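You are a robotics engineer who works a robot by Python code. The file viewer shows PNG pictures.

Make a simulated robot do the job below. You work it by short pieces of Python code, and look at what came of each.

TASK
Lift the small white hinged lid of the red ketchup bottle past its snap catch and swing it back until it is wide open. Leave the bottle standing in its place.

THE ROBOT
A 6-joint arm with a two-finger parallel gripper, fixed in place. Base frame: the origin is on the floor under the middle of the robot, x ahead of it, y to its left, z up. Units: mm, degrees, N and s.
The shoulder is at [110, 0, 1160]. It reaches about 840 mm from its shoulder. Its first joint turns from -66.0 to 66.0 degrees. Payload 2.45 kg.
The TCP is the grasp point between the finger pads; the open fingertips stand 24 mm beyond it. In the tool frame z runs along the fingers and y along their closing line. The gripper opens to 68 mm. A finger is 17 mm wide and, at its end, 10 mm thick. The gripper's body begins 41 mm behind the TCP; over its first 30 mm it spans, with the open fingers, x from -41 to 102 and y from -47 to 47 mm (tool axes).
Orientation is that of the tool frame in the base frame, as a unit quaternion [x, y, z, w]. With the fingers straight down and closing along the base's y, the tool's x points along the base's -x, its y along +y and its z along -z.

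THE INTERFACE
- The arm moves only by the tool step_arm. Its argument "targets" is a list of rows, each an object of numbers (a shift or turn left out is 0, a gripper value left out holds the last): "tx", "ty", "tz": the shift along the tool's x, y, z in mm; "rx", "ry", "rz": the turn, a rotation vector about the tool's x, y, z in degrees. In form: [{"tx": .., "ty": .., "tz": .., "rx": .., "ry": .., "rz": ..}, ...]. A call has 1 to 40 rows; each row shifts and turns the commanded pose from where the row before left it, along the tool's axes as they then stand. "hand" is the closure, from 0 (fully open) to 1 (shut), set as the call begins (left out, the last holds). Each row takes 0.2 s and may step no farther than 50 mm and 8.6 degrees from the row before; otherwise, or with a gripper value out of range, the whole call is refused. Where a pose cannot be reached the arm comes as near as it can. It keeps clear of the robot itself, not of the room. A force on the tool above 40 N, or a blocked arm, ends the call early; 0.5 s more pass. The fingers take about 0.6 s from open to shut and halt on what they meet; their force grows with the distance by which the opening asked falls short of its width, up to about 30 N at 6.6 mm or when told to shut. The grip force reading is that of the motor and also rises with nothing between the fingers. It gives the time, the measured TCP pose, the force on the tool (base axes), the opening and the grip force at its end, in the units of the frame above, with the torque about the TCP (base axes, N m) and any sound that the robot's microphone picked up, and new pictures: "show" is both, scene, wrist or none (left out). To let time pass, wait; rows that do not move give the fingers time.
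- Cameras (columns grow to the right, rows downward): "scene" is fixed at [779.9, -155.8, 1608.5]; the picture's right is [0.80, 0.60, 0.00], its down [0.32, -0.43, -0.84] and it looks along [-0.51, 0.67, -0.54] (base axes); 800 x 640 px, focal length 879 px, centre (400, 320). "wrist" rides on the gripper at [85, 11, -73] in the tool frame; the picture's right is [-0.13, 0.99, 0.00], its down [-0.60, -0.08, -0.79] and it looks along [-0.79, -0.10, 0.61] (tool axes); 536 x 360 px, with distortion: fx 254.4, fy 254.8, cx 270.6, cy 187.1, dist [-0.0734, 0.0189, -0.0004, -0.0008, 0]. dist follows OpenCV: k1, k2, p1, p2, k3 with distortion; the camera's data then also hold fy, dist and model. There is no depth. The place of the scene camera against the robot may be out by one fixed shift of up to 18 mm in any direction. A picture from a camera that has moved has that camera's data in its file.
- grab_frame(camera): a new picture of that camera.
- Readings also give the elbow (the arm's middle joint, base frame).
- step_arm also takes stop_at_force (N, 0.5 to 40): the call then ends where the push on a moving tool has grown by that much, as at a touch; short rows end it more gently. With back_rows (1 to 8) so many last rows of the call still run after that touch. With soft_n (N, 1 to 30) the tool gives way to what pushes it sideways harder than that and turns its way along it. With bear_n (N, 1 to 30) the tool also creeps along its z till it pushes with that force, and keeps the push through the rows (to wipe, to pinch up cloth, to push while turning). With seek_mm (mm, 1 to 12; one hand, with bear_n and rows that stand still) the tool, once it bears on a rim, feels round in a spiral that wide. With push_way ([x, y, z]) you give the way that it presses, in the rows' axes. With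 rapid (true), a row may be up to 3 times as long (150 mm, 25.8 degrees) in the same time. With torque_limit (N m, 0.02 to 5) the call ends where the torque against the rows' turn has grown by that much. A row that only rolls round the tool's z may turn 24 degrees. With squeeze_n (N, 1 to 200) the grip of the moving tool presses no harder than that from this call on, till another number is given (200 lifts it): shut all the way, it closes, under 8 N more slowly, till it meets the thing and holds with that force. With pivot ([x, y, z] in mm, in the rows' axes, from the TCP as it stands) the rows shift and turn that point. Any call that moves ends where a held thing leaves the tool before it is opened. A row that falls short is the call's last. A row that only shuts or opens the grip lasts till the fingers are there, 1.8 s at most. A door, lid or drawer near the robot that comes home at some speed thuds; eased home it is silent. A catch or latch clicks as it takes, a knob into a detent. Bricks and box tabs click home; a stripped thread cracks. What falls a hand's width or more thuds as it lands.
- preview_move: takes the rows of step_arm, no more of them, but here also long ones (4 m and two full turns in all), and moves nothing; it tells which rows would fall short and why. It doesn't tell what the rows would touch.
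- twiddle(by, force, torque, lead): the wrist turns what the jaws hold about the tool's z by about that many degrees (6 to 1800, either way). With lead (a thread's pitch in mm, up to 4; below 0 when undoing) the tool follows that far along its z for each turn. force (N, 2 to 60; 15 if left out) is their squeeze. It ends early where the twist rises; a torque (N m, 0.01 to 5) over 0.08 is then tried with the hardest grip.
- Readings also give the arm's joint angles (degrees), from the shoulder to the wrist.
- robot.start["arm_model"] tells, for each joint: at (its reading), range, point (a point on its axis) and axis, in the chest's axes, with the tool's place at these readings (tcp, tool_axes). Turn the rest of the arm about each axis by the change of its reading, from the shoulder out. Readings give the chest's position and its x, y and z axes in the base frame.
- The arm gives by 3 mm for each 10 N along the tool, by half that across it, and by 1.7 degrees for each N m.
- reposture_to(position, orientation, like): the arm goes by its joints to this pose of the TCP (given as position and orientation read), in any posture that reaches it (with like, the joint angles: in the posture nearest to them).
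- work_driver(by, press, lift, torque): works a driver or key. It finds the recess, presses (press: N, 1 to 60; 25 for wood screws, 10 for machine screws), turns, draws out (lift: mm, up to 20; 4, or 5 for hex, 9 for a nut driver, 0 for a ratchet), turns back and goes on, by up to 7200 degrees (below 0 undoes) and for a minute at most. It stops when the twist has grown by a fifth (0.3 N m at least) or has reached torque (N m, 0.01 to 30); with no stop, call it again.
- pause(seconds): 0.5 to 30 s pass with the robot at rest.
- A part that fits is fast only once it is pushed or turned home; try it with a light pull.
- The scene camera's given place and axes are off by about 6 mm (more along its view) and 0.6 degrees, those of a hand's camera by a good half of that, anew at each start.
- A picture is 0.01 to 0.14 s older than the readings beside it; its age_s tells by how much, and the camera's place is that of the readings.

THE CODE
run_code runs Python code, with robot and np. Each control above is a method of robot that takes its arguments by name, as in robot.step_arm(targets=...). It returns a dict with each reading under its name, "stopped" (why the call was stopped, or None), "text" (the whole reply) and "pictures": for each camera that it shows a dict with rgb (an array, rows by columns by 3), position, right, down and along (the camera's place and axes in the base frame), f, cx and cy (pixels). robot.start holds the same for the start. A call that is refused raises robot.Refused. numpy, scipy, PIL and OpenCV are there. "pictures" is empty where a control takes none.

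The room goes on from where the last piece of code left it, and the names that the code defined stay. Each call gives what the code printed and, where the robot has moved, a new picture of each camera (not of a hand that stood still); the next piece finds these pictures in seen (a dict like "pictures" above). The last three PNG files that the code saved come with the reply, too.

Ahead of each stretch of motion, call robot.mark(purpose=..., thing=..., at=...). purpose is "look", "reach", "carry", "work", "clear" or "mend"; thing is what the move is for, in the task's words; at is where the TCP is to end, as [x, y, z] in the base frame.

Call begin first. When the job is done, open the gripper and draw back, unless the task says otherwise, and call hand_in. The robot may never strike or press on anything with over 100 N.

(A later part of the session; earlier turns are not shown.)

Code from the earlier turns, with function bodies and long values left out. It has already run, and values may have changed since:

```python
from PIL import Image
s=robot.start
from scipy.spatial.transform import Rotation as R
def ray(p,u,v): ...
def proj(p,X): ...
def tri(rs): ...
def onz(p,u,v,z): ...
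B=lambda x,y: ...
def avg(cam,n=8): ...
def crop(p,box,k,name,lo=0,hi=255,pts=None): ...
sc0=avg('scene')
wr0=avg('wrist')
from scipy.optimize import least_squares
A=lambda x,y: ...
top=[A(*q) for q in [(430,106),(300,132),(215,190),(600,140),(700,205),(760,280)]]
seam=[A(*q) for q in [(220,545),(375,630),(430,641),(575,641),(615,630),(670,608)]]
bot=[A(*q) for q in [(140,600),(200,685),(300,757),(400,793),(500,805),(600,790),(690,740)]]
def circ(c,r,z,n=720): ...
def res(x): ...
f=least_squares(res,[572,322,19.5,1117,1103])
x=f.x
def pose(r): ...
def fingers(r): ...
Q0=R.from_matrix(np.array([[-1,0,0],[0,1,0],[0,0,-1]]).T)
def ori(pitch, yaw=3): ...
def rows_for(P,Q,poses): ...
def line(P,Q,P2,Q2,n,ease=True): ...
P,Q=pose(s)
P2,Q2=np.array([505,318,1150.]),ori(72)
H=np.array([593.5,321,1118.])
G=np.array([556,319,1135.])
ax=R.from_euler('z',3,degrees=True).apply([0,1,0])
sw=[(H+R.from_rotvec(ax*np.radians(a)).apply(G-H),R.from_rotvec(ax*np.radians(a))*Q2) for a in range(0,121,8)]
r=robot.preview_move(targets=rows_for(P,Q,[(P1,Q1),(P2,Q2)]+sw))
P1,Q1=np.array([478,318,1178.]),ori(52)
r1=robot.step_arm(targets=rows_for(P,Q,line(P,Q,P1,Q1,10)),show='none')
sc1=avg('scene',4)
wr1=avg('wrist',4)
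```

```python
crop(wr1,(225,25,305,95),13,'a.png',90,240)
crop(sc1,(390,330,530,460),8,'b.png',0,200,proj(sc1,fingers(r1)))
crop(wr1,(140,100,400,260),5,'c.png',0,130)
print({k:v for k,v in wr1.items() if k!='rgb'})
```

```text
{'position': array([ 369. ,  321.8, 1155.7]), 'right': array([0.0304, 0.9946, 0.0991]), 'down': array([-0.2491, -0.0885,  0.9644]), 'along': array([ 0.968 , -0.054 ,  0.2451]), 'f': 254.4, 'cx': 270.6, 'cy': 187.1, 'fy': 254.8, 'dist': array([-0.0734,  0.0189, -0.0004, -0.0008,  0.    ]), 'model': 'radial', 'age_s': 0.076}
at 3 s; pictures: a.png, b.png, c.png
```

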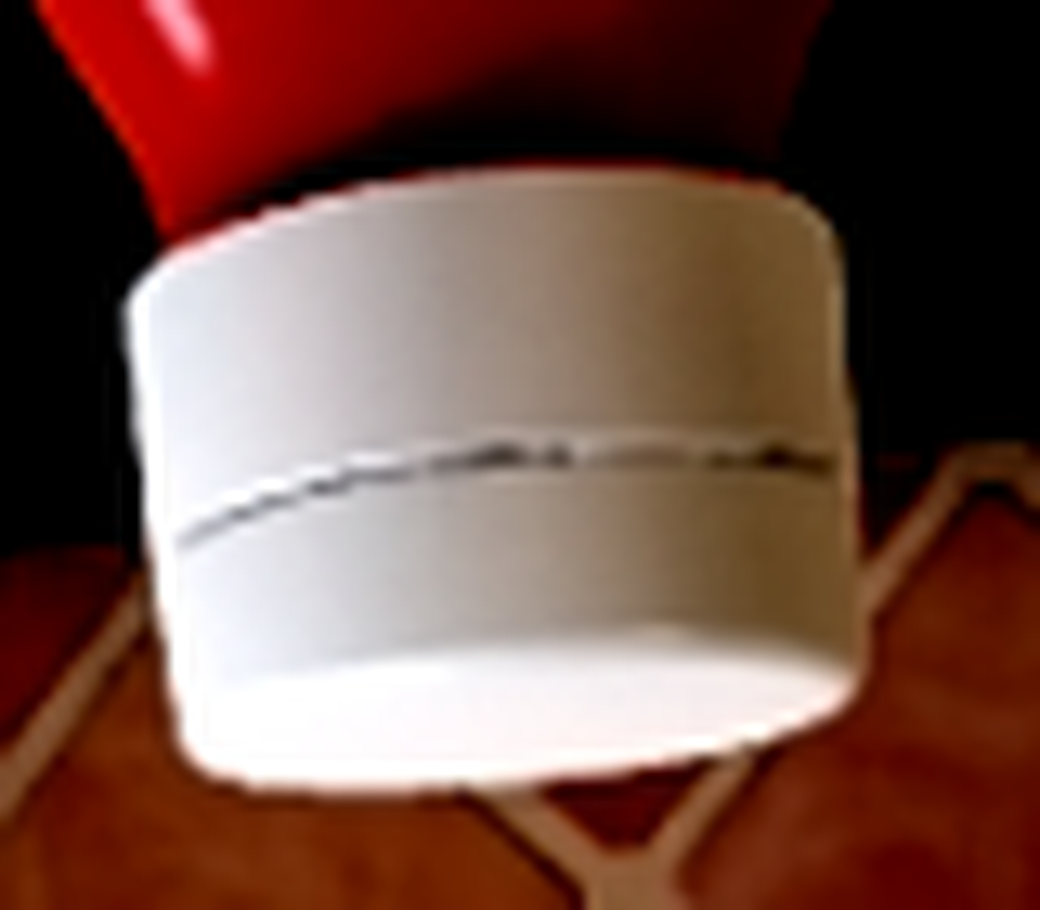

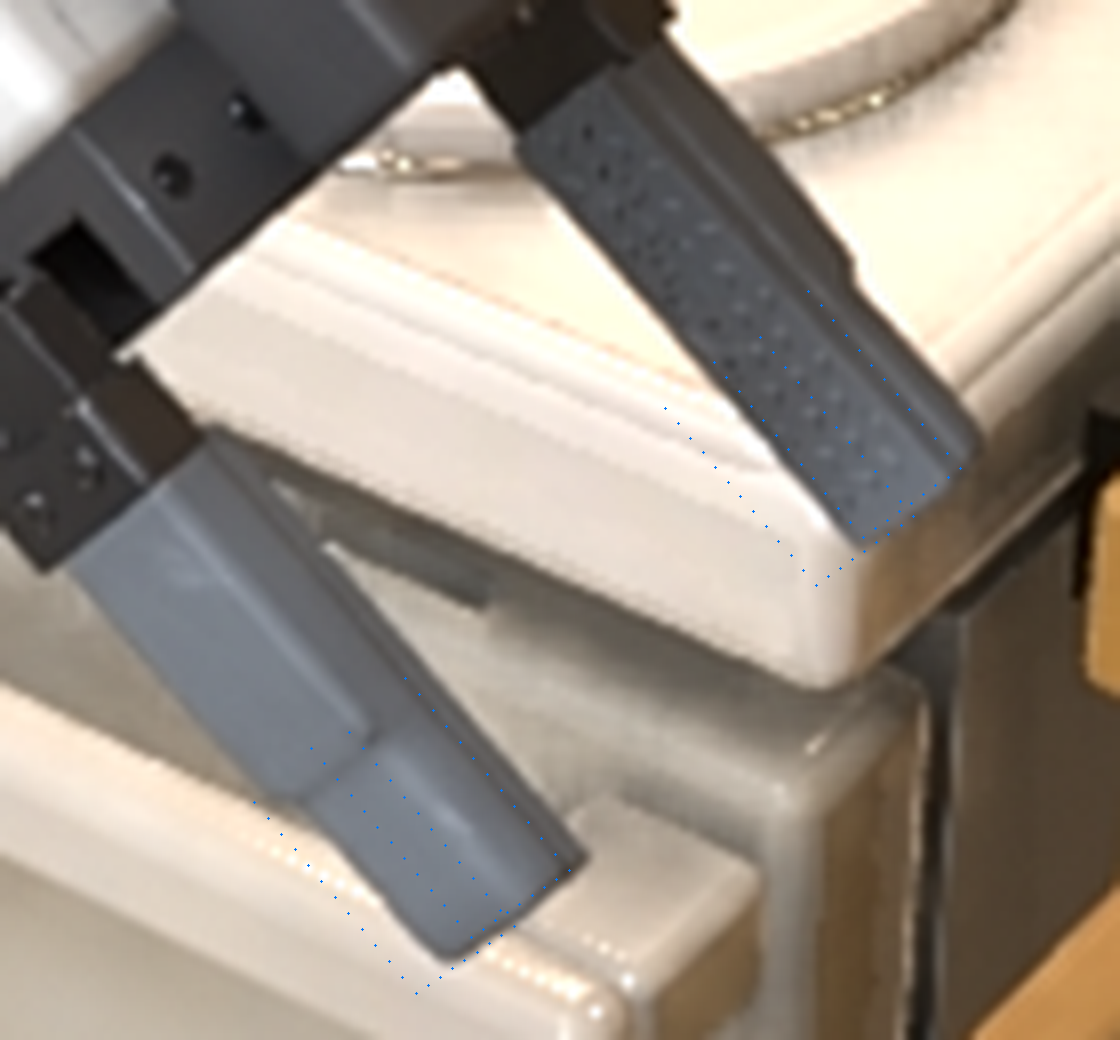

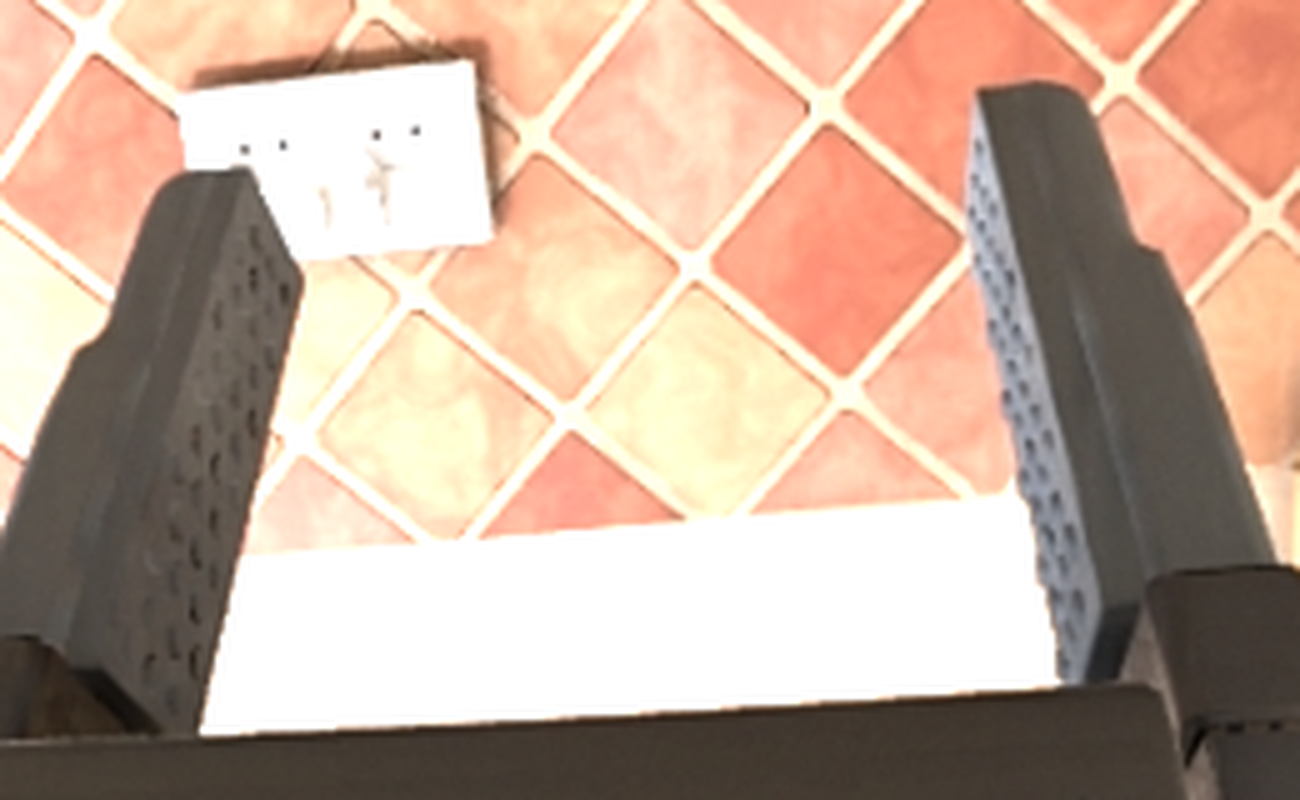

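```python
def mk(box,k): return lambda q:(box[0]+q[0]/k-.5,box[1]+q[1]/k-.5)
a0=mk((245,170),8);a1=mk((390,330),8);aw=mk((140,100),5);c1=mk((225,25),13);c0=mk((270,160),22)
fobs=[('s',s,a0((735,425)),1,1),('s',s,a0((845,462)),-1,1),('s',s,a0((383,722)),-1,-1),
      ('s',r1,a1((860,547)),1,1),('s',r1,a1((950,482)),-1,1),('s',r1,a1((587,858)),-1,-1),
      ('w',r1,aw((247,168)),1,-1),('w',r1,aw((303,272)),-1,-1),('w',r1,aw((977,90)),1,1),('w',r1,aw((966,205)),-1,1)]
views=[(sc0,None,dict(top=top,seam=seam,bot=bot,side=[A(150,400),A(138,520),A(772,400)])),
 (wr0,s,dict(bot=[c0(q) for q in[(200,365),(320,265),(460,235),(600,255),(690,320)]],seam=[c0(q) for q in[(315,412),(470,372),(590,392)]],top=[c0(q) for q in[(220,730),(450,815),(650,760)]],side=[c0((178,500)),c0((735,550))])),
 (wr1,r1,dict(bot=[c1(q) for q in[(135,290),(250,222),(400,180),(600,165),(750,180),(820,210)]],seam=[c1(q) for q in[(185,540),(320,487),(500,457),(560,455),(775,457),(825,468)]],top=[c1(q) for q in[(220,780),(350,795),(500,790),(700,757),(830,712)]],side=[c1(q) for q in[(128,330),(150,540),(175,720),(845,280),(858,480),(864,660)]]))]
def corr(p,d):
    M=np.stack([p['right'],p['down'],p['along']],1);q=dict(p)
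    q['position']=p['position']+M@d[:3];M=M@R.from_rotvec(np.radians(d[3:])).as_matrix()
    q['right'],q['down'],q['along']=M.T;return q
def dcurve(uv,q):
    a=uv[:-1];b=uv[1:];t=np.clip(((q-a)*(b-a)).sum(1)/((b-a)**2).sum(1),0,1);c=a+t[:,None]*(b-a)
    d=np.linalg.norm(q-c,axis=1);i=d.argmin();e=b[i]-a[i];g=q-c[i]
    return d[i]*np.sign(e[0]*g[1]-e[1]*g[0])
def res(x):
    ds,dw,(cx,cy,rr,zt,zs,zb,hw,tl)=x[:6],x[6:12],x[12:]
    o=[*ds[:3]/9,*ds[3:]/.6,*dw[:3]/3.5,*dw[3:]/.4,(hw-8)/1,(tl-24)/.5]
    for c,r,uv,sx,sy in fobs:
        P,Q=pose(r);X=P+Q.apply([sx*hw,sy*r['width']/2,tl])
        o+=list((proj(corr(sc0,ds) if c=='s' else corr(wr1,dw),X)[0]-uv)/.6)
    for p,r,ob in views:
        p=corr(p,ds if r is None else dw)
        for k,z,dr in(('top',zt,-.6),('seam',zs,0),('bot',zb,0)):
            uv=proj(p,circ((cx,cy),rr+dr,z,120))
            o+=[dcurve(uv,np.array(q))/.5 for q in ob.get(k,[])]
        for q in ob['side']:
            oo,d=ray(p,*q);v=np.array([cx,cy])-oo[:2];d2=d[:2]/np.linalg.norm(d[:2])
            o.append((abs(d2[0]*v[1]-d2[1]*v[0])-rr)*p['f']/np.linalg.norm(np.array([cx,cy,zs])-oo)/.5)
    return np.array(o)
f=least_squares(res,[0]*12+[572,320,19.7,1128,1118,1104,8,24]);xs=f.x
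sd=np.sqrt(np.diag(np.linalg.inv(f.jac.T@f.jac)))
print(np.round(xs,2),np.round(sd,2),np.round(f.fun,1),sep='\n')
```

```text
[ 3.73000e+00 -3.80000e+00  1.19800e+01 -6.40000e-01 -5.20000e-01
 -4.80000e-01  5.83000e+00  2.00000e-01  5.28000e+00 -2.50000e-01
 -1.70000e-01 -2.00000e-01  5.70750e+02  3.19180e+02  1.88700e+01
  1.13164e+03  1.11826e+03  1.10479e+03  7.22000e+00  2.43300e+01]
[4.   3.9  1.5  0.31 0.32 0.12 0.34 0.65 0.49 0.15 0.11 0.18 0.66 0.31
 0.1  0.32 0.33 0.36 0.15 0.46]
[ 0.4 -0.4  1.3 -1.1 -0.9 -0.8  1.7  0.1  1.5 -0.6 -0.4 -0.5 -0.8  0.7
  0.4 -0.  -0.8  0.3  1.3 -1.4 -0.3  2.3 -1.5  3.9  0.   0.5  0.6 -0.3
 -0.6  0.7  0.9  0.4  1.3  2.  -3.1 -2.9 -1.3 -2.8 -2.3 -0.3 -0.  -0.9
 -1.3 -1.1 -1.1 -0.5  1.  -1.1 -1.4 -1.  -0.2  0.6  1.5  1.4  1.1  0.8
 -0.6 -2.3 -2.3 -0.8 -0.2 -0.4 -0.3 -1.3 -1.2 -0.7 -0.3  1.4  0.7  3.5
 -4.2 -7.  -3.9  4.3  0.1  0.5  0.5  0.1  0.9  1.4  0.6 -0.4  0.2  0.2
  0.7  1.3  1.4  1.7  1.1  2.3  2.   0.8]
at 3 s; pictures: none, as the robot has not moved
```

```python
def arc(p,c,r,z,far):
    a=np.arctan2(c[1]-p['position'][1],c[0]-p['position'][0])+(0 if far else np.pi)
    t=a+np.linspace(-1.7,1.7,60);return np.stack([c[0]+r*np.cos(t),c[1]+r*np.sin(t),z+0*t],1)
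def res(x):
    ds,dw,(cx,cy,rr,zt,zs,zb,hw,tl)=x[:6],x[6:12],x[12:]
    o=[*ds[:3]/9,*ds[3:]/.6,*dw[:3]/3.5,*dw[3:]/.4,(hw-8)/1,(tl-24)/.5]
    for c,r,uv,sx,sy in fobs:
        P,Q=pose(r);X=P+Q.apply([sx*hw,sy*r['width']/2,tl])
        o+=list((proj(corr(sc0,ds) if c=='s' else corr(wr1,dw),X)[0]-uv)/.6)
    for p,r,ob in views:
        p=corr(p,ds if r is None else dw)
        for k,z,dr,far in(('top',zt,-.8,1),('topn',zt,-.8,0),('seam',zs,0,0),('bot',zb,0,0)):
            uv=proj(p,arc(p,(cx,cy),rr+dr,z,far))
            o+=[dcurve(uv,np.array(q))/.5 for q in ob.get(k,[])]
        for q in ob['side']:
            oo,d=ray(p,*q);v=np.array([cx,cy])-oo[:2];d2=d[:2]/np.linalg.norm(d[:2])
            o.append((abs(d2[0]*v[1]-d2[1]*v[0])-rr)*p['f']/np.linalg.norm(np.array([cx,cy,zs])-oo)/.5)
    return np.array(o)
np.set_printoptions(suppress=True,linewidth=150)
f=least_squares(res,xs);xs=f.x
sd=np.sqrt(np.diag(np.linalg.inv(f.jac.T@f.jac)))
print(np.round(xs,2),np.round(sd,2),np.round(f.fun,1),sep='\n')
scc=corr(sc0,xs[:6])
for dz in(0,1,2,3):
    h=[onz(scc,*A(*q),xs[16]+dz) for q in[(728,592),(822,465)]];m=(h[0]+h[1])/2-[*xs[12:14],0];d=h[1]-h[0]
    print(np.round(h,1).tolist(),np.degrees(np.arctan2(m[1],m[0])),np.hypot(*m[:2]),np.degrees(np.arctan2(-d[0],d[1])))
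```

```text
[   7.68   -4.05   11.82   -0.66   -0.84   -0.15    5.77    1.99    4.32    0.27   -0.14   -0.06  570.    319.54   19.56 1128.01 1117.97 1104.47
    7.21   23.91]
[4.02 3.89 1.5  0.31 0.32 0.12 0.35 0.66 0.49 0.15 0.11 0.18 0.66 0.32 0.11 0.34 0.33 0.36 0.15 0.46]
[ 0.9 -0.5  1.3 -1.1 -1.4 -0.3  1.6  0.6  1.2  0.7 -0.3 -0.2 -0.8 -0.2  0.1 -0.  -1.2  0.1  0.7 -1.1  0.2  0.8 -1.2  2.3  0.1 -0.7  1.4 -0.5 -0.1
  0.4 -0.4 -0.4  0.2  1.1  0.2 -0.2 -0.1  0.1 -0.3  0.3  0.5  0.1 -0.3 -0.3 -0.5 -0.4  0.8 -0.5 -0.4  0.1  0.7  1.1  0.9  0.2  0.1 -1.1 -0.1 -0.6
 -0.8 -0.3  0.5  0.1 -0.6 -0.7 -0.4 -0.1 -0.3  0.5 -0.   0.   0.5  0.8  0.1 -0.9 -0.3  0.1  0.1 -0.4  0.3  0.6 -0.3 -0.7 -0.  -0.2  0.1  0.3 -0.1
  0.3 -0.3  0.8  0.4 -0.8]
[[590.7, 317.0, 1118.0], [590.1, 330.6, 1118.0]] 11.757397407927085 20.859630707226454 2.3937965521088946
[[591.1, 316.1, 1119.0], [590.5, 329.6, 1119.0]] 9.001729911466713 21.067552577671314 2.39379655210933
[[591.5, 315.1, 1120.0], [590.9, 328.6, 1120.0]] 6.3060147456227735 21.32319212993493 2.393796552109277
[[591.9, 314.2, 1121.0], [591.3, 327.7, 1121.0]] 3.6798214861186347 21.624857137871945 2.393796552109234
at 3 s; pictures: none, as the robot has not moved
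```

```python
C=np.array([570,319.5,1118.])
g=sc0['rgb'].mean(2)
# subpixel silhouette of the hinge's outer edge
pts=[]
for v in range(504,516):
    row=g[v,575:596];i=np.where(row>110)[0].max();u=575+i+(row[i]-110)/(row[i]-row[i+1]);pts.append((u,v))
W=np.array([onz(scc,u,v,1118) for u,v in pts]);print(np.round(W,2))
print(np.degrees(np.arctan(-np.polyfit(W[1:-2,1],W[1:-2,0],1)[0])))
ims=[]
for ph in(3,7,11):
    Rz=R.from_euler('z',ph,degrees=True);t=np.linspace(0,2*np.pi,24)
    X=np.vstack([C+Rz.apply(np.stack([21.2+1.4*np.cos(t),y+0*t,1.4*np.sin(t)],1)) for y in(-6.8,6.8)])
    crop(sc0,(570,494,596,522),18,'t.png',0,255,proj(scc,X));ims.append(np.array(Image.open('t.png')))
Image.fromarray(np.hstack(ims)).save('t.png')
P,Q=pose(r1)
for pit in(78,85):
    Qg=ori(pit,6);G=C+R.from_euler('z',6,degrees=True).apply([8,0,1.5])-Qg.apply([8.5,0,24])
    ax=Qg.apply([0,1,0]);H=C+R.from_euler('z',6,degrees=True).apply([21.2,0,0])
    sw=[(H+R.from_rotvec(ax*np.radians(a)).apply(G-H),R.from_rotvec(ax*np.radians(a))*Qg) for a in range(0,121,4)]
    print(pit,G,'body corner',G+Qg.apply([102,0,-41]),G+Qg.apply([102,0,-71]),robot.preview_move(targets=rows_for(P,Q,sw))['text'])
```

```text
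[[ 591.55  330.63 1118.  ]
 [ 591.83  329.51 1118.  ]
 [ 591.94  328.25 1118.  ]
 [ 591.94  326.92 1118.  ]
 [ 591.9   325.56 1118.  ]
 [ 591.83  324.18 1118.  ]
 [ 591.81  322.85 1118.  ]
 [ 591.8   321.52 1118.  ]
 [ 591.88  320.27 1118.  ]
 [ 591.85  318.93 1118.  ]
 [ 592.    317.74 1118.  ]
 [ 592.43  316.77 1118.  ]]
-0.34285146586004167
78 [ 556.36680242  318.06709319 1132.80413519] body corner [ 495.39162664  311.65834397 1041.55745923] [ 466.20795046  308.59101601 1047.79480996] would fall short: row 26, 27, 28, 29, 30, 31 (row 26: joint 5 at its end (1 is at the shoulder); short by 3.0 mm and 4.0 degrees; no clear posture reaches the last pose from here)
85 [ 554.91524212  317.91452806 1130.05939276] body corner [ 505.45382108  312.71592322 1032.02091901] [ 475.7316979   309.5920022  1034.63559129] would fall short: row 28, 29, 30, 31 (row 28: joint 5 at its end (1 is at the shoulder); short by 5.0 mm and 5.0 degrees; no clear posture reaches the last pose from here)
at 3 s; pictures: scene, wrist, t.png
```

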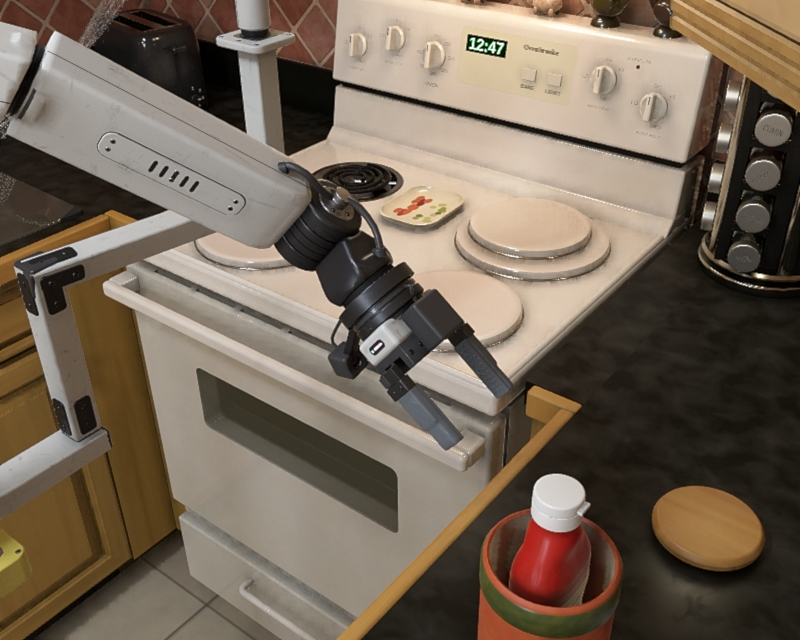

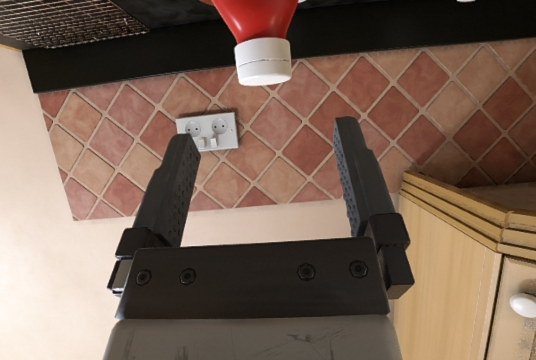

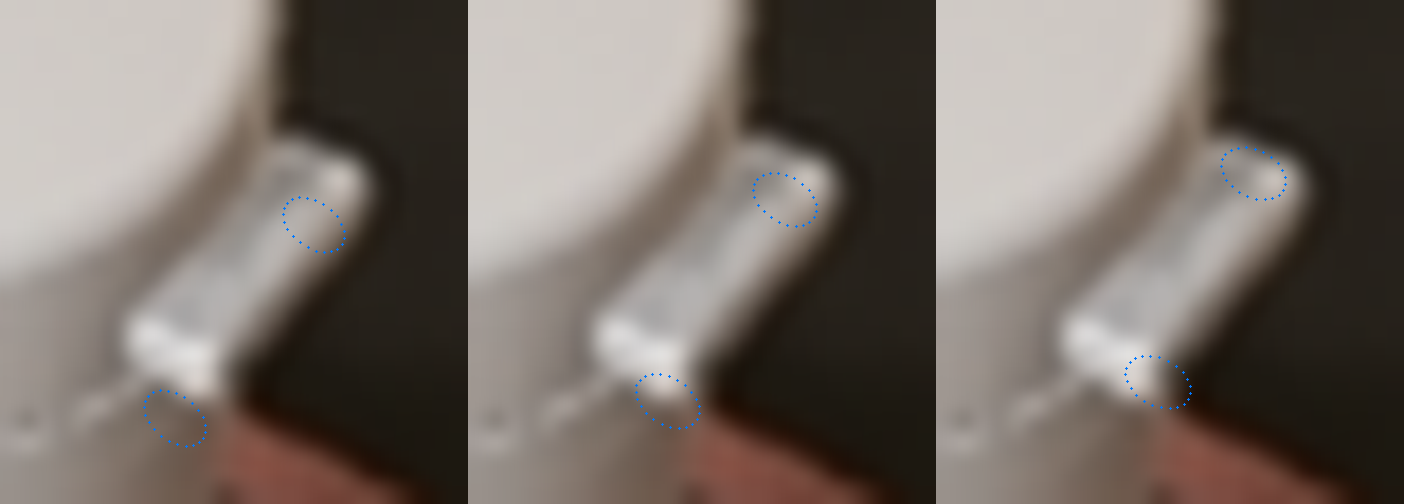

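```python
def oncyl(p,u,v,r=19.6):
    o,d=ray(p,u,v);m=o[:2]-C[:2];a=d[:2]@d[:2];b=m@d[:2];t=(-b-np.sqrt(b*b-a*(m@m-r*r)))/a
    X=o+t*d-C;return np.round(X,1),round(np.degrees(np.arctan2(X[1],X[0])),1)
for q in[(688,562),(686,575),(692,588),(670,608)]:print(q,oncyl(scc,*A(*q)))
scA=avg('scene',24);wrA=avg('wrist',24)
a=np.clip(scA['rgb'][490:530,562:598],0,255).astype(np.uint8)
Image.fromarray(np.hstack([np.array(Image.fromarray(a).resize((720,800),m)) for m in(Image.NEAREST,Image.BICUBIC)])).save('a.png')
print(np.round(scA['rgb'].mean(2)[499:520,573:593]).astype(int))
a=np.clip((wrA['rgb'][30:92,228:298]-60)*1.4,0,255).astype(np.uint8)[::-1,::-1]
Image.fromarray(a).resize((980,868),Image.BICUBIC).save('b.png')
```

```text
(688, 562) (array([18.9, -5.2,  3.6]), np.float64(-15.4))
(686, 575) (array([18.9, -5.2,  2.5]), np.float64(-15.4))
(692, 588) (array([19.1, -4.4,  0.9]), np.float64(-13.1))
(670, 608) (array([18.6, -6.2,  0.3]), np.float64(-18.5))
[[203 203 202 202 201 201 201 201 196 176 144 119  67  29  28  29  29  29  29  29]
 [203 202 202 202 202 202 202 200 187 160 123 117  55  25  24  26  29  29  29  29]
 [203 203 202 202 202 203 201 191 171 137 109 116  86  76  53  29  23  26  28  28]
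 [203 203 203 203 203 201 193 176 148 113 106 127 142 142 119  93  68  31  25  27]
 [204 204 204 203 200 192 178 154 120 103 111 135 134 138 151 176 153  68  23  27]
 [205 204 203 198 191 178 156 127 107 106 119 134 130 140 157 182 164  85  29  25]
 [205 201 195 187 174 156 129 111 107 120 138 139 148 167 168 161 132  66  25  26]
 [196 191 182 168 148 127 112 108 113 134 144 155 173 176 163 136  98  42  23  26]
 [183 172 159 142 124 112 107 114 135 145 150 169 180 170 140 105  60  26  25  27]
 [162 146 134 127 119 110 117 145 153 154 160 177 177 147 109  69  32  25  28  28]
 [143 137 131 125 117 119 148 168 168 173 171 175 154 111  68  34  25  28  29  28]
 [142 137 130 122 124 150 167 169 175 178 174 154 117  75  35  23  28  29  28  28]
 [142 136 128 124 159 179 172 166 175 176 162 123  85  40  22  25  27  28  28  28]
 [140 133 123 126 189 216 199 183 182 168 136  94  51  23  23  26  27  27  28  27]
 [139 131 121 122 176 199 212 221 209 153  96  57  26  20  23  25  26  26  26  26]
 [136 128 119 115 148 180 195 210 198 121  58  24  18  21  22  23  23  24  24  24]
 [134 128 127 134 142 121 139 187 180 115  49  17  18  21  21  21  22  22  22  22]
 [135 145 154 134 116 101 102 114 116 101  49  17  16  19  20  21  21  20  20  21]
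 [137 144 129 116 110 107 101  90  89  98  80  49  29  19  17  18  19  20  20  20]
 [136 130 121 114 113 108  97  91  90  97  95  90  70  49  32  21  17  18  19  19]
 [134 128 123 117 111 102  95  90  91  95  94  95  91  86  72  50  30  17  17  19]]
at 3 s; pictures: a.png, b.png
```

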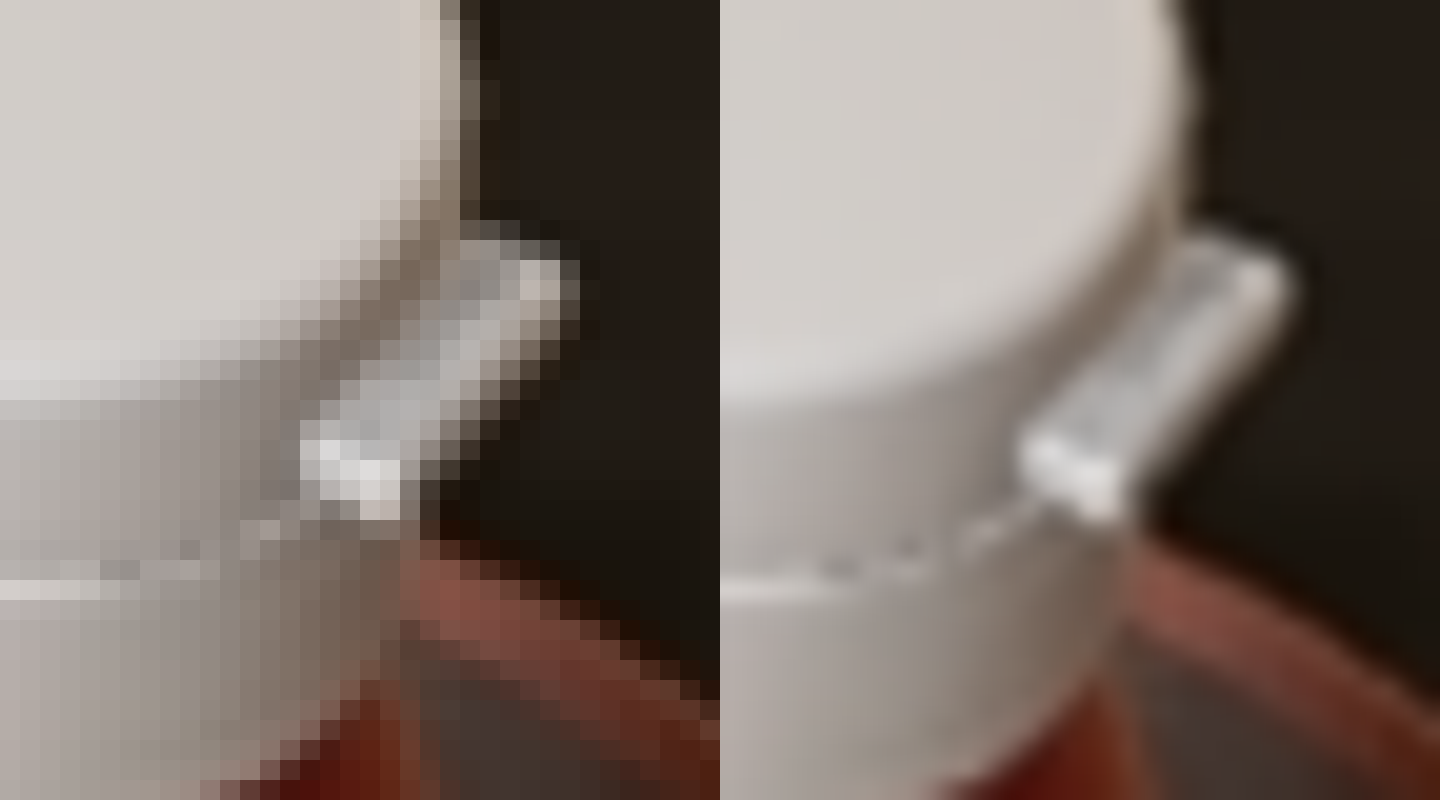

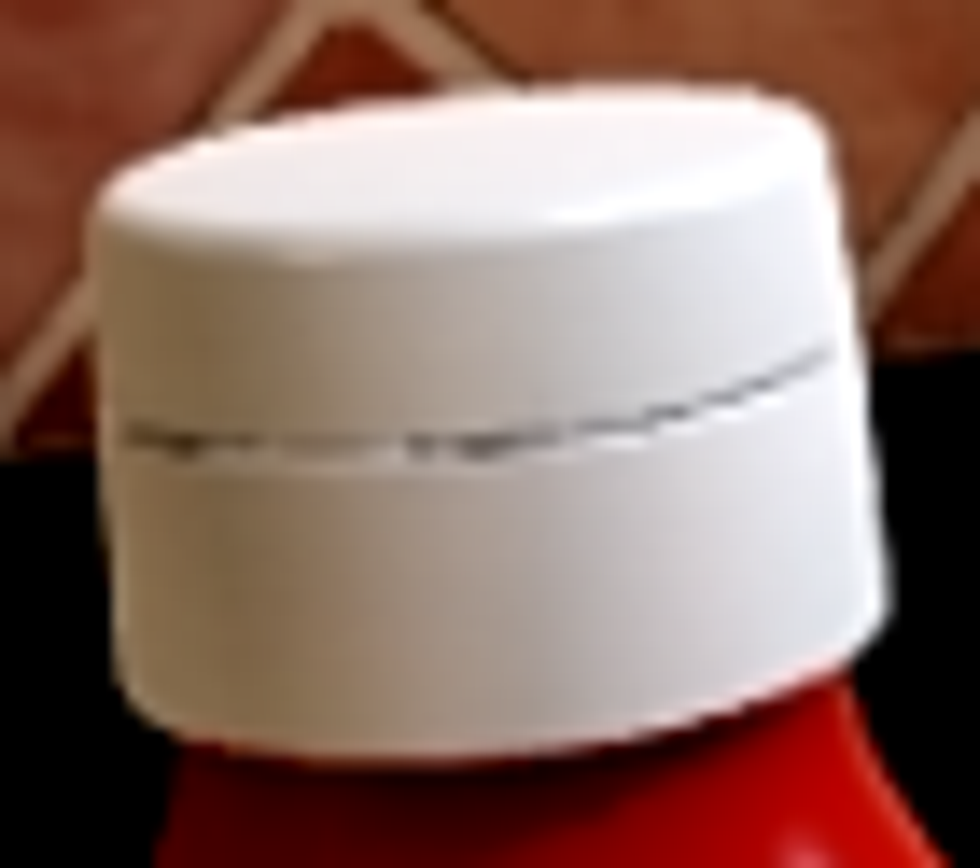

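```python
PH=3.
def ori2(pitch,roll=-90,yaw=None): return ori(pitch,PH if yaw is None else yaw)*R.from_euler('z',roll,degrees=True)
def L(x,z,y=0): return C+R.from_euler('z',PH,degrees=True).apply([x,y,z])
AX=R.from_euler('z',PH,degrees=True).apply([0,-1,0])
def swing(G,Qg,H,angs): return [(H+R.from_rotvec(AX*np.radians(a)).apply(G-H),R.from_rotvec(AX*np.radians(a))*Qg) for a in angs]
def bez(P,Q,M,P2,Q2,n):
    rv=(Q.inv()*Q2).as_rotvec();o=[]
    for i in range(1,n+1):
        a=i/n;a=0.6*a+0.4*(3*a*a-2*a**3)
        o.append(((1-a)**2*P+2*a*(1-a)*np.array(M)+a*a*np.array(P2),Q*R.from_rotvec(rv*a)))
    return o
P,Q=pose(r1)
for roll in(90,-90):
    Qg=ori2(-10,roll);G=L(1.5,5.25)+Qg.apply([0,0,4.5-24]);Pre=G+Qg.apply([0,0,-16])
    path=bez(P,Q,G+Qg.apply([0,0,-55]),Pre,Qg,15)
    print(roll,G,robot.preview_move(targets=rows_for(P,Q,path+swing(G,Qg,L(-19.6,0),range(0,121,8))))['text'])
    for p,q in path:
        F=fingers(dict(position=p,orientation=q.as_quat(),width=56));d=np.hypot(np.maximum(np.linalg.norm(F[:,:2]-C[:2],axis=1)-23,0),np.maximum(F[:,2]-1128,0))
        print(round(d.min()),end=' ')
    print()
```

```text
90 [ 574.87944318  319.75572078 1142.45375118] would fall short: row 24, 25, 26, 27, 28, 29, 30, 31 (row 24: joint 6 at its end (1 is at the shoulder); short by 6.0 mm and 8.0 degrees; another posture of the arm reaches the last pose)
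59 52 45 39 36 35 31 28 25 22 20 18 15 11 8 
-90 [ 574.87944318  319.75572078 1142.45375118] every row is in reach
58 51 44 39 36 35 32 28 25 22 20 18 15 11 8
at 3 s; pictures: scene, wrist
```

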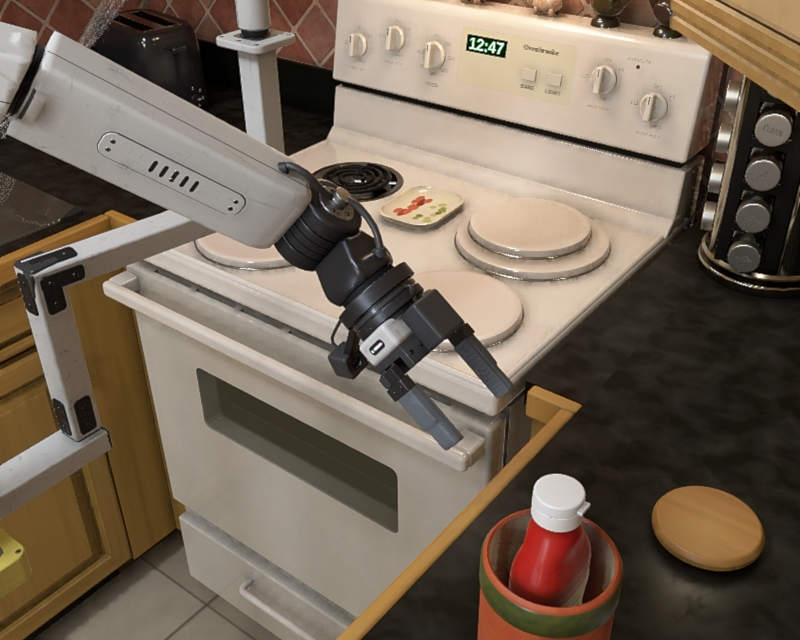

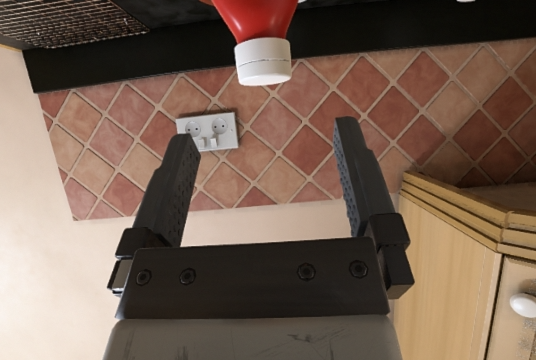

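```python
robot.mark(purpose='reach',thing='white hinged lid of the ketchup bottle',at=Pre.tolist())
r2=robot.step_arm(targets=rows_for(P,Q,path),hand=0.17,show='none');print(r2['text'],Pre,Qg.as_quat())
sc2=avg('scene',6);wr2=avg('wrist',10)
crop(wr2,(180,60,360,180),7,'a.png')
crop(sc2,(490,410,630,550),7,'b.png')
```

```text
clock: 6.0
position: [576.0, 321.3, 1156.3]
orientation: [0.726, -0.682, -0.064, 0.064]
contact_force: [0.1, 0.8, 0.5]
torque: [-0.01, 0.04, 0.03]
width: 56.1
gripper_force: 0.1
joint angles: [-32.8, 46.7, 0.0, 52.3, 5.4, 89.9, -61.2]
elbow: [322.0, 132.6, 1358.0]
joints allow a turn about the tool's z of: [230.0, -110.0]
chest position: [109.2, -0.2, 1159.6]
chest axes: [[1.0, 0.0, 0.0], [0.0, 1.0, 0.0], [0.0, 0.0, 1.0]] [ 577.65400636  319.90112948 1158.21067523] [-0.7226141   0.68573518  0.05999405 -0.06322054]
at 6 s; pictures: scene, wrist, a.png, b.png
```

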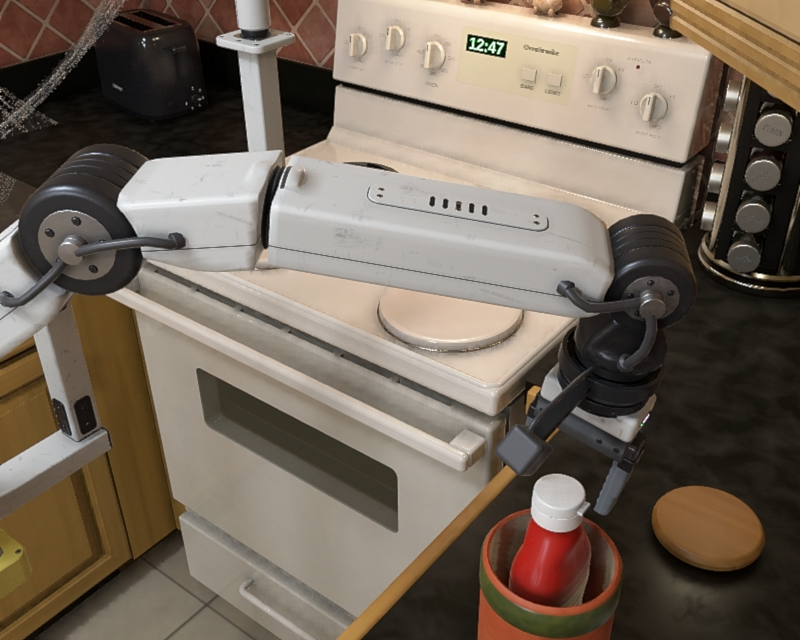

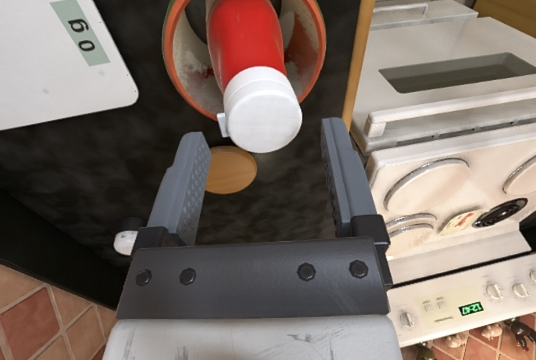

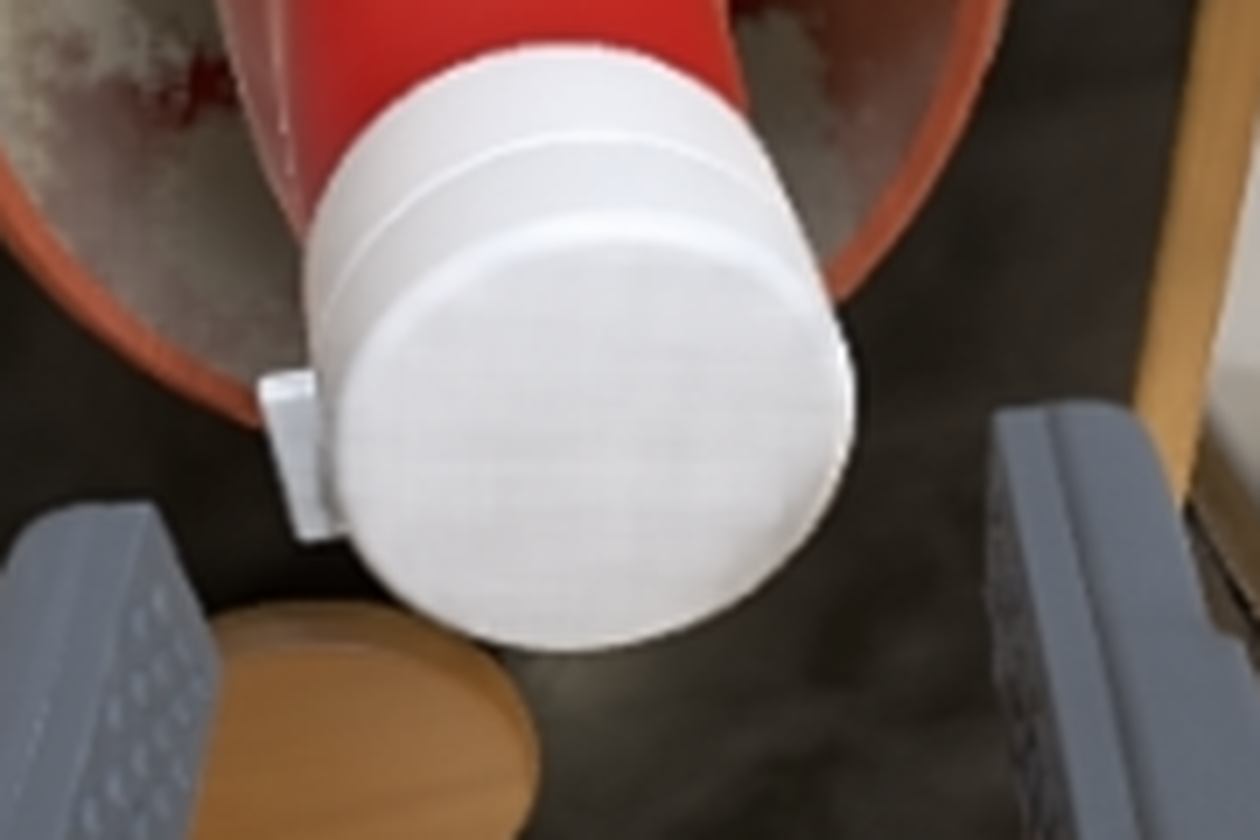

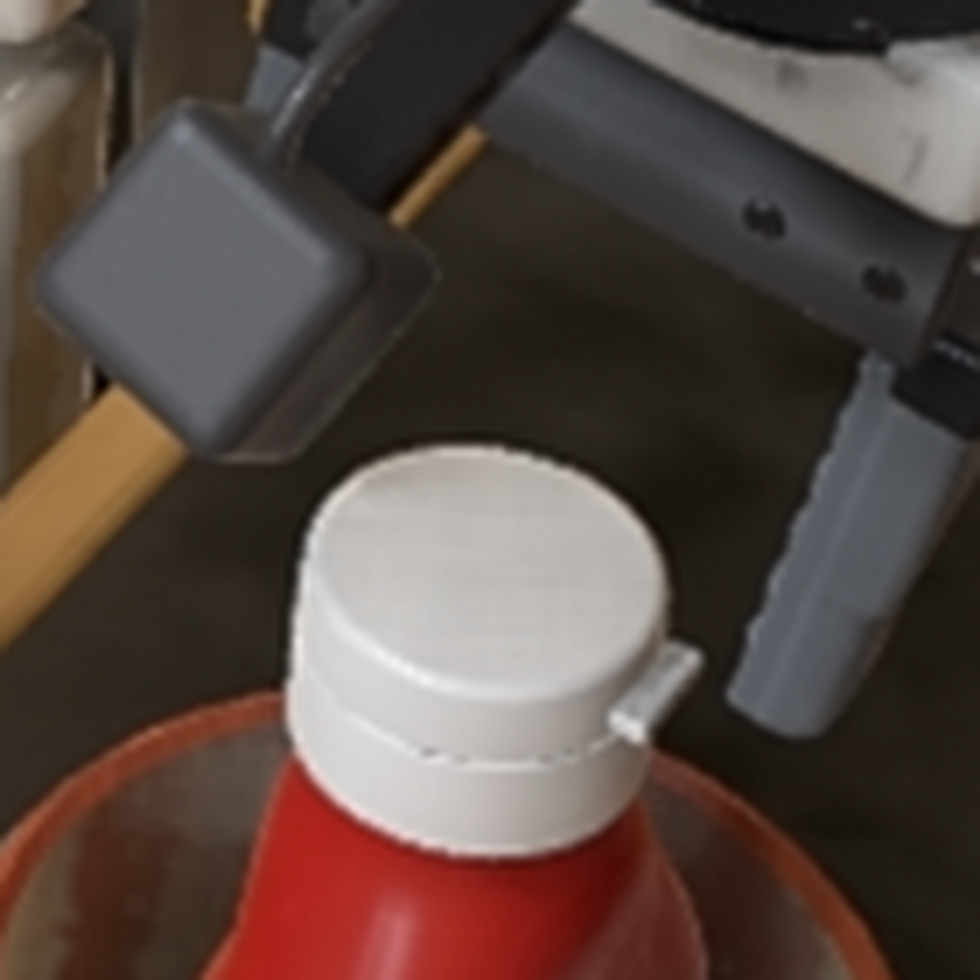

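```python
c2=mk((180,60),7);a2=mk((490,410),7)
views.append((wr2,r2,dict(bot=[c2(q) for q in[(310,230),(360,135),(450,70),(560,42),(660,58),(740,110)]],seam=[c2(q) for q in[(342,287),(401,210),(480,158),(590,135),(700,155),(769,202)]],top=[c2(q) for q in[(370,560),(470,630),(570,652),(680,628),(790,540),(848,440)]],side=[c2((803,220))])))
fobs+=[('s',r2,a2((727,700)),1,-1)]
r1b=dict(r1);r1b['width']=r2['width']
fobs+=[('w',r1b,c2((152,503)),1,-1),('w',r1b,c2((221,660)),-1,-1),('w',r1b,c2((996,411)),1,1),('w',r1b,c2((985,570)),-1,1)]
f=least_squares(res,xs);xs=f.x
sd=np.sqrt(np.diag(np.linalg.inv(f.jac.T@f.jac)))
print(np.round(xs,2),np.round(sd,2),np.round(f.fun,1),sep='\n')
C=np.array([xs[12],xs[13],xs[16]]);scc=corr(sc0,xs[:6]);w=corr(wr2,xs[6:12])
for a,b in(((262,400),(645,722)),((300,541),(703,655))):
    print(tri([ray(w,*c2(a)),ray(scc,*a2(b))])[0]-C)
for dz in(3,3.5,4):
    h=[onz(w,*c2(q),C[2]+dz)-C for q in[(262,400),(300,541)]];m=(h[0]+h[1])/2;d=h[1]-h[0]
    print(np.round(h,1).tolist(),np.degrees(np.arctan2(m[1],m[0])),np.hypot(*m[:2]),np.degrees(np.arctan2(-d[0],d[1])))
P,Q=pose(r2);print((Qg.inv()*Q).as_rotvec(degrees=True))
```

```text
[   7.24   -3.49   12.38   -0.56   -0.83    0.06    6.03    3.69    3.23    0.61   -0.24   -0.1   569.    319.32   19.48 1127.82 1118.09 1104.41
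    7.17   22.96]
[3.89 3.71 0.88 0.29 0.31 0.08 0.25 0.36 0.33 0.09 0.08 0.13 0.12 0.16 0.09 0.27 0.23 0.24 0.12 0.27]
[ 0.8 -0.4  1.4 -0.9 -1.4  0.1  1.7  1.1  0.9  1.5 -0.6 -0.2 -0.8 -2.1 -0.   0.1 -1.3  0.1  0.7 -0.9  0.3  0.2 -1.2  1.6  0.3 -1.2  2.2 -0.7  0.4
  0.  -1.1 -0.6 -0.3  0.8 -0.   1.3  1.2 -0.1  0.2 -1.6 -1.1  0.4  0.6  1.9  0.7  0.4  0.3  0.6  0.2  0.6  0.8  0.4  0.1  0.1 -0.1  0.1  1.  -0.4
 -0.4  0.1  0.7  1.1  1.   0.4  0.4 -0.8  0.2 -0.5 -0.7 -0.   0.7  0.3 -0.3 -0.5 -0.3 -0.  -0.2  0.8 -0.   0.7  1.1  1.4  0.7 -0.  -0.2  0.1  0.1
 -0.4  0.5  1.  -0.3 -0.9 -0.4 -0.4  0.1  0.7  0.1  0.5 -0.1  1.5  1.  -0.2 -0.4 -1.4  0.1 -0.6 -3.4 -0.8 -1.  -0.9 -0.2 -0.5 -0.6 -1.2  0.7  0.2
 -0.6 -0.   0.6  1.1  1.5]
[22.90347527 -5.88575021  4.90734591]
[22.98068699  7.38040918  4.37232842]
[[23.0, -4.8, 3.0], [23.1, 8.2, 3.0]] 4.234468351849358 23.120187125326638 -0.22413846041737764
[[23.0, -5.2, 3.5], [23.0, 7.8, 3.5]] 3.327345773536254 23.036442544472056 -0.22413846041796034
[[22.9, -5.5, 4.0], [23.0, 7.4, 4.0]] 2.41383471065478 22.95851357819934 -0.22413846041754373
[-0.38040594 -0.2200862  -0.59890469]
at 6 s; pictures: none, as the robot has not moved
```

```python
PH=1.5;AX=R.from_euler('z',PH,degrees=True).apply([0,-1,0])
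Qg=ori2(-10,-90);G=L(1.75,5.25)+Qg.apply([0,0,4.7-23.5])
robot.mark(purpose='reach',thing='white hinged lid of the ketchup bottle',at=G.tolist())
r3=robot.step_arm(targets=rows_for(P,Q,line(P,Q,G,Qg,3)),show='none');print(r3['text'],G)
P,Q=pose(r3);print((Qg.inv()*Q).as_rotvec(degrees=True))
sc3=avg('scene',4);wr3=avg('wrist',6)
def capo(p): return np.vstack([proj(p,circ(C,19.5,z,90)) for z in(1127.8,C[2],1104.4)])
crop(wr3,(180,80,360,200),7,'a.png',pts=capo(corr(wr3,xs[6:12])))
crop(sc3,(490,430,630,570),7,'b.png')
```

```text
clock: 6.9
position: [575.7, 319.5, 1142.3]
orientation: [0.712, -0.697, -0.061, 0.061]
contact_force: [-0.6, -0.2, -0.8]
torque: [-0.04, 0.0, -0.02]
width: 56.1
gripper_force: 0.1
joint angles: [-32.8, 46.2, 0.0, 55.7, 5.2, 86.6, -59.1]
elbow: [320.7, 134.4, 1356.8]
joints allow a turn about the tool's z of: [230.0, -110.0]
chest position: [109.2, -0.2, 1159.6]
chest axes: [[1.0, 0.0, 0.0], [0.0, 1.0, 0.0], [0.0, 0.0, 1.0]] [ 574.01763435  319.45387962 1141.8539672 ]
[ 0.10400562 -0.15321529  0.2667392 ]
at 7 s; pictures: scene, wrist, a.png, b.png
```

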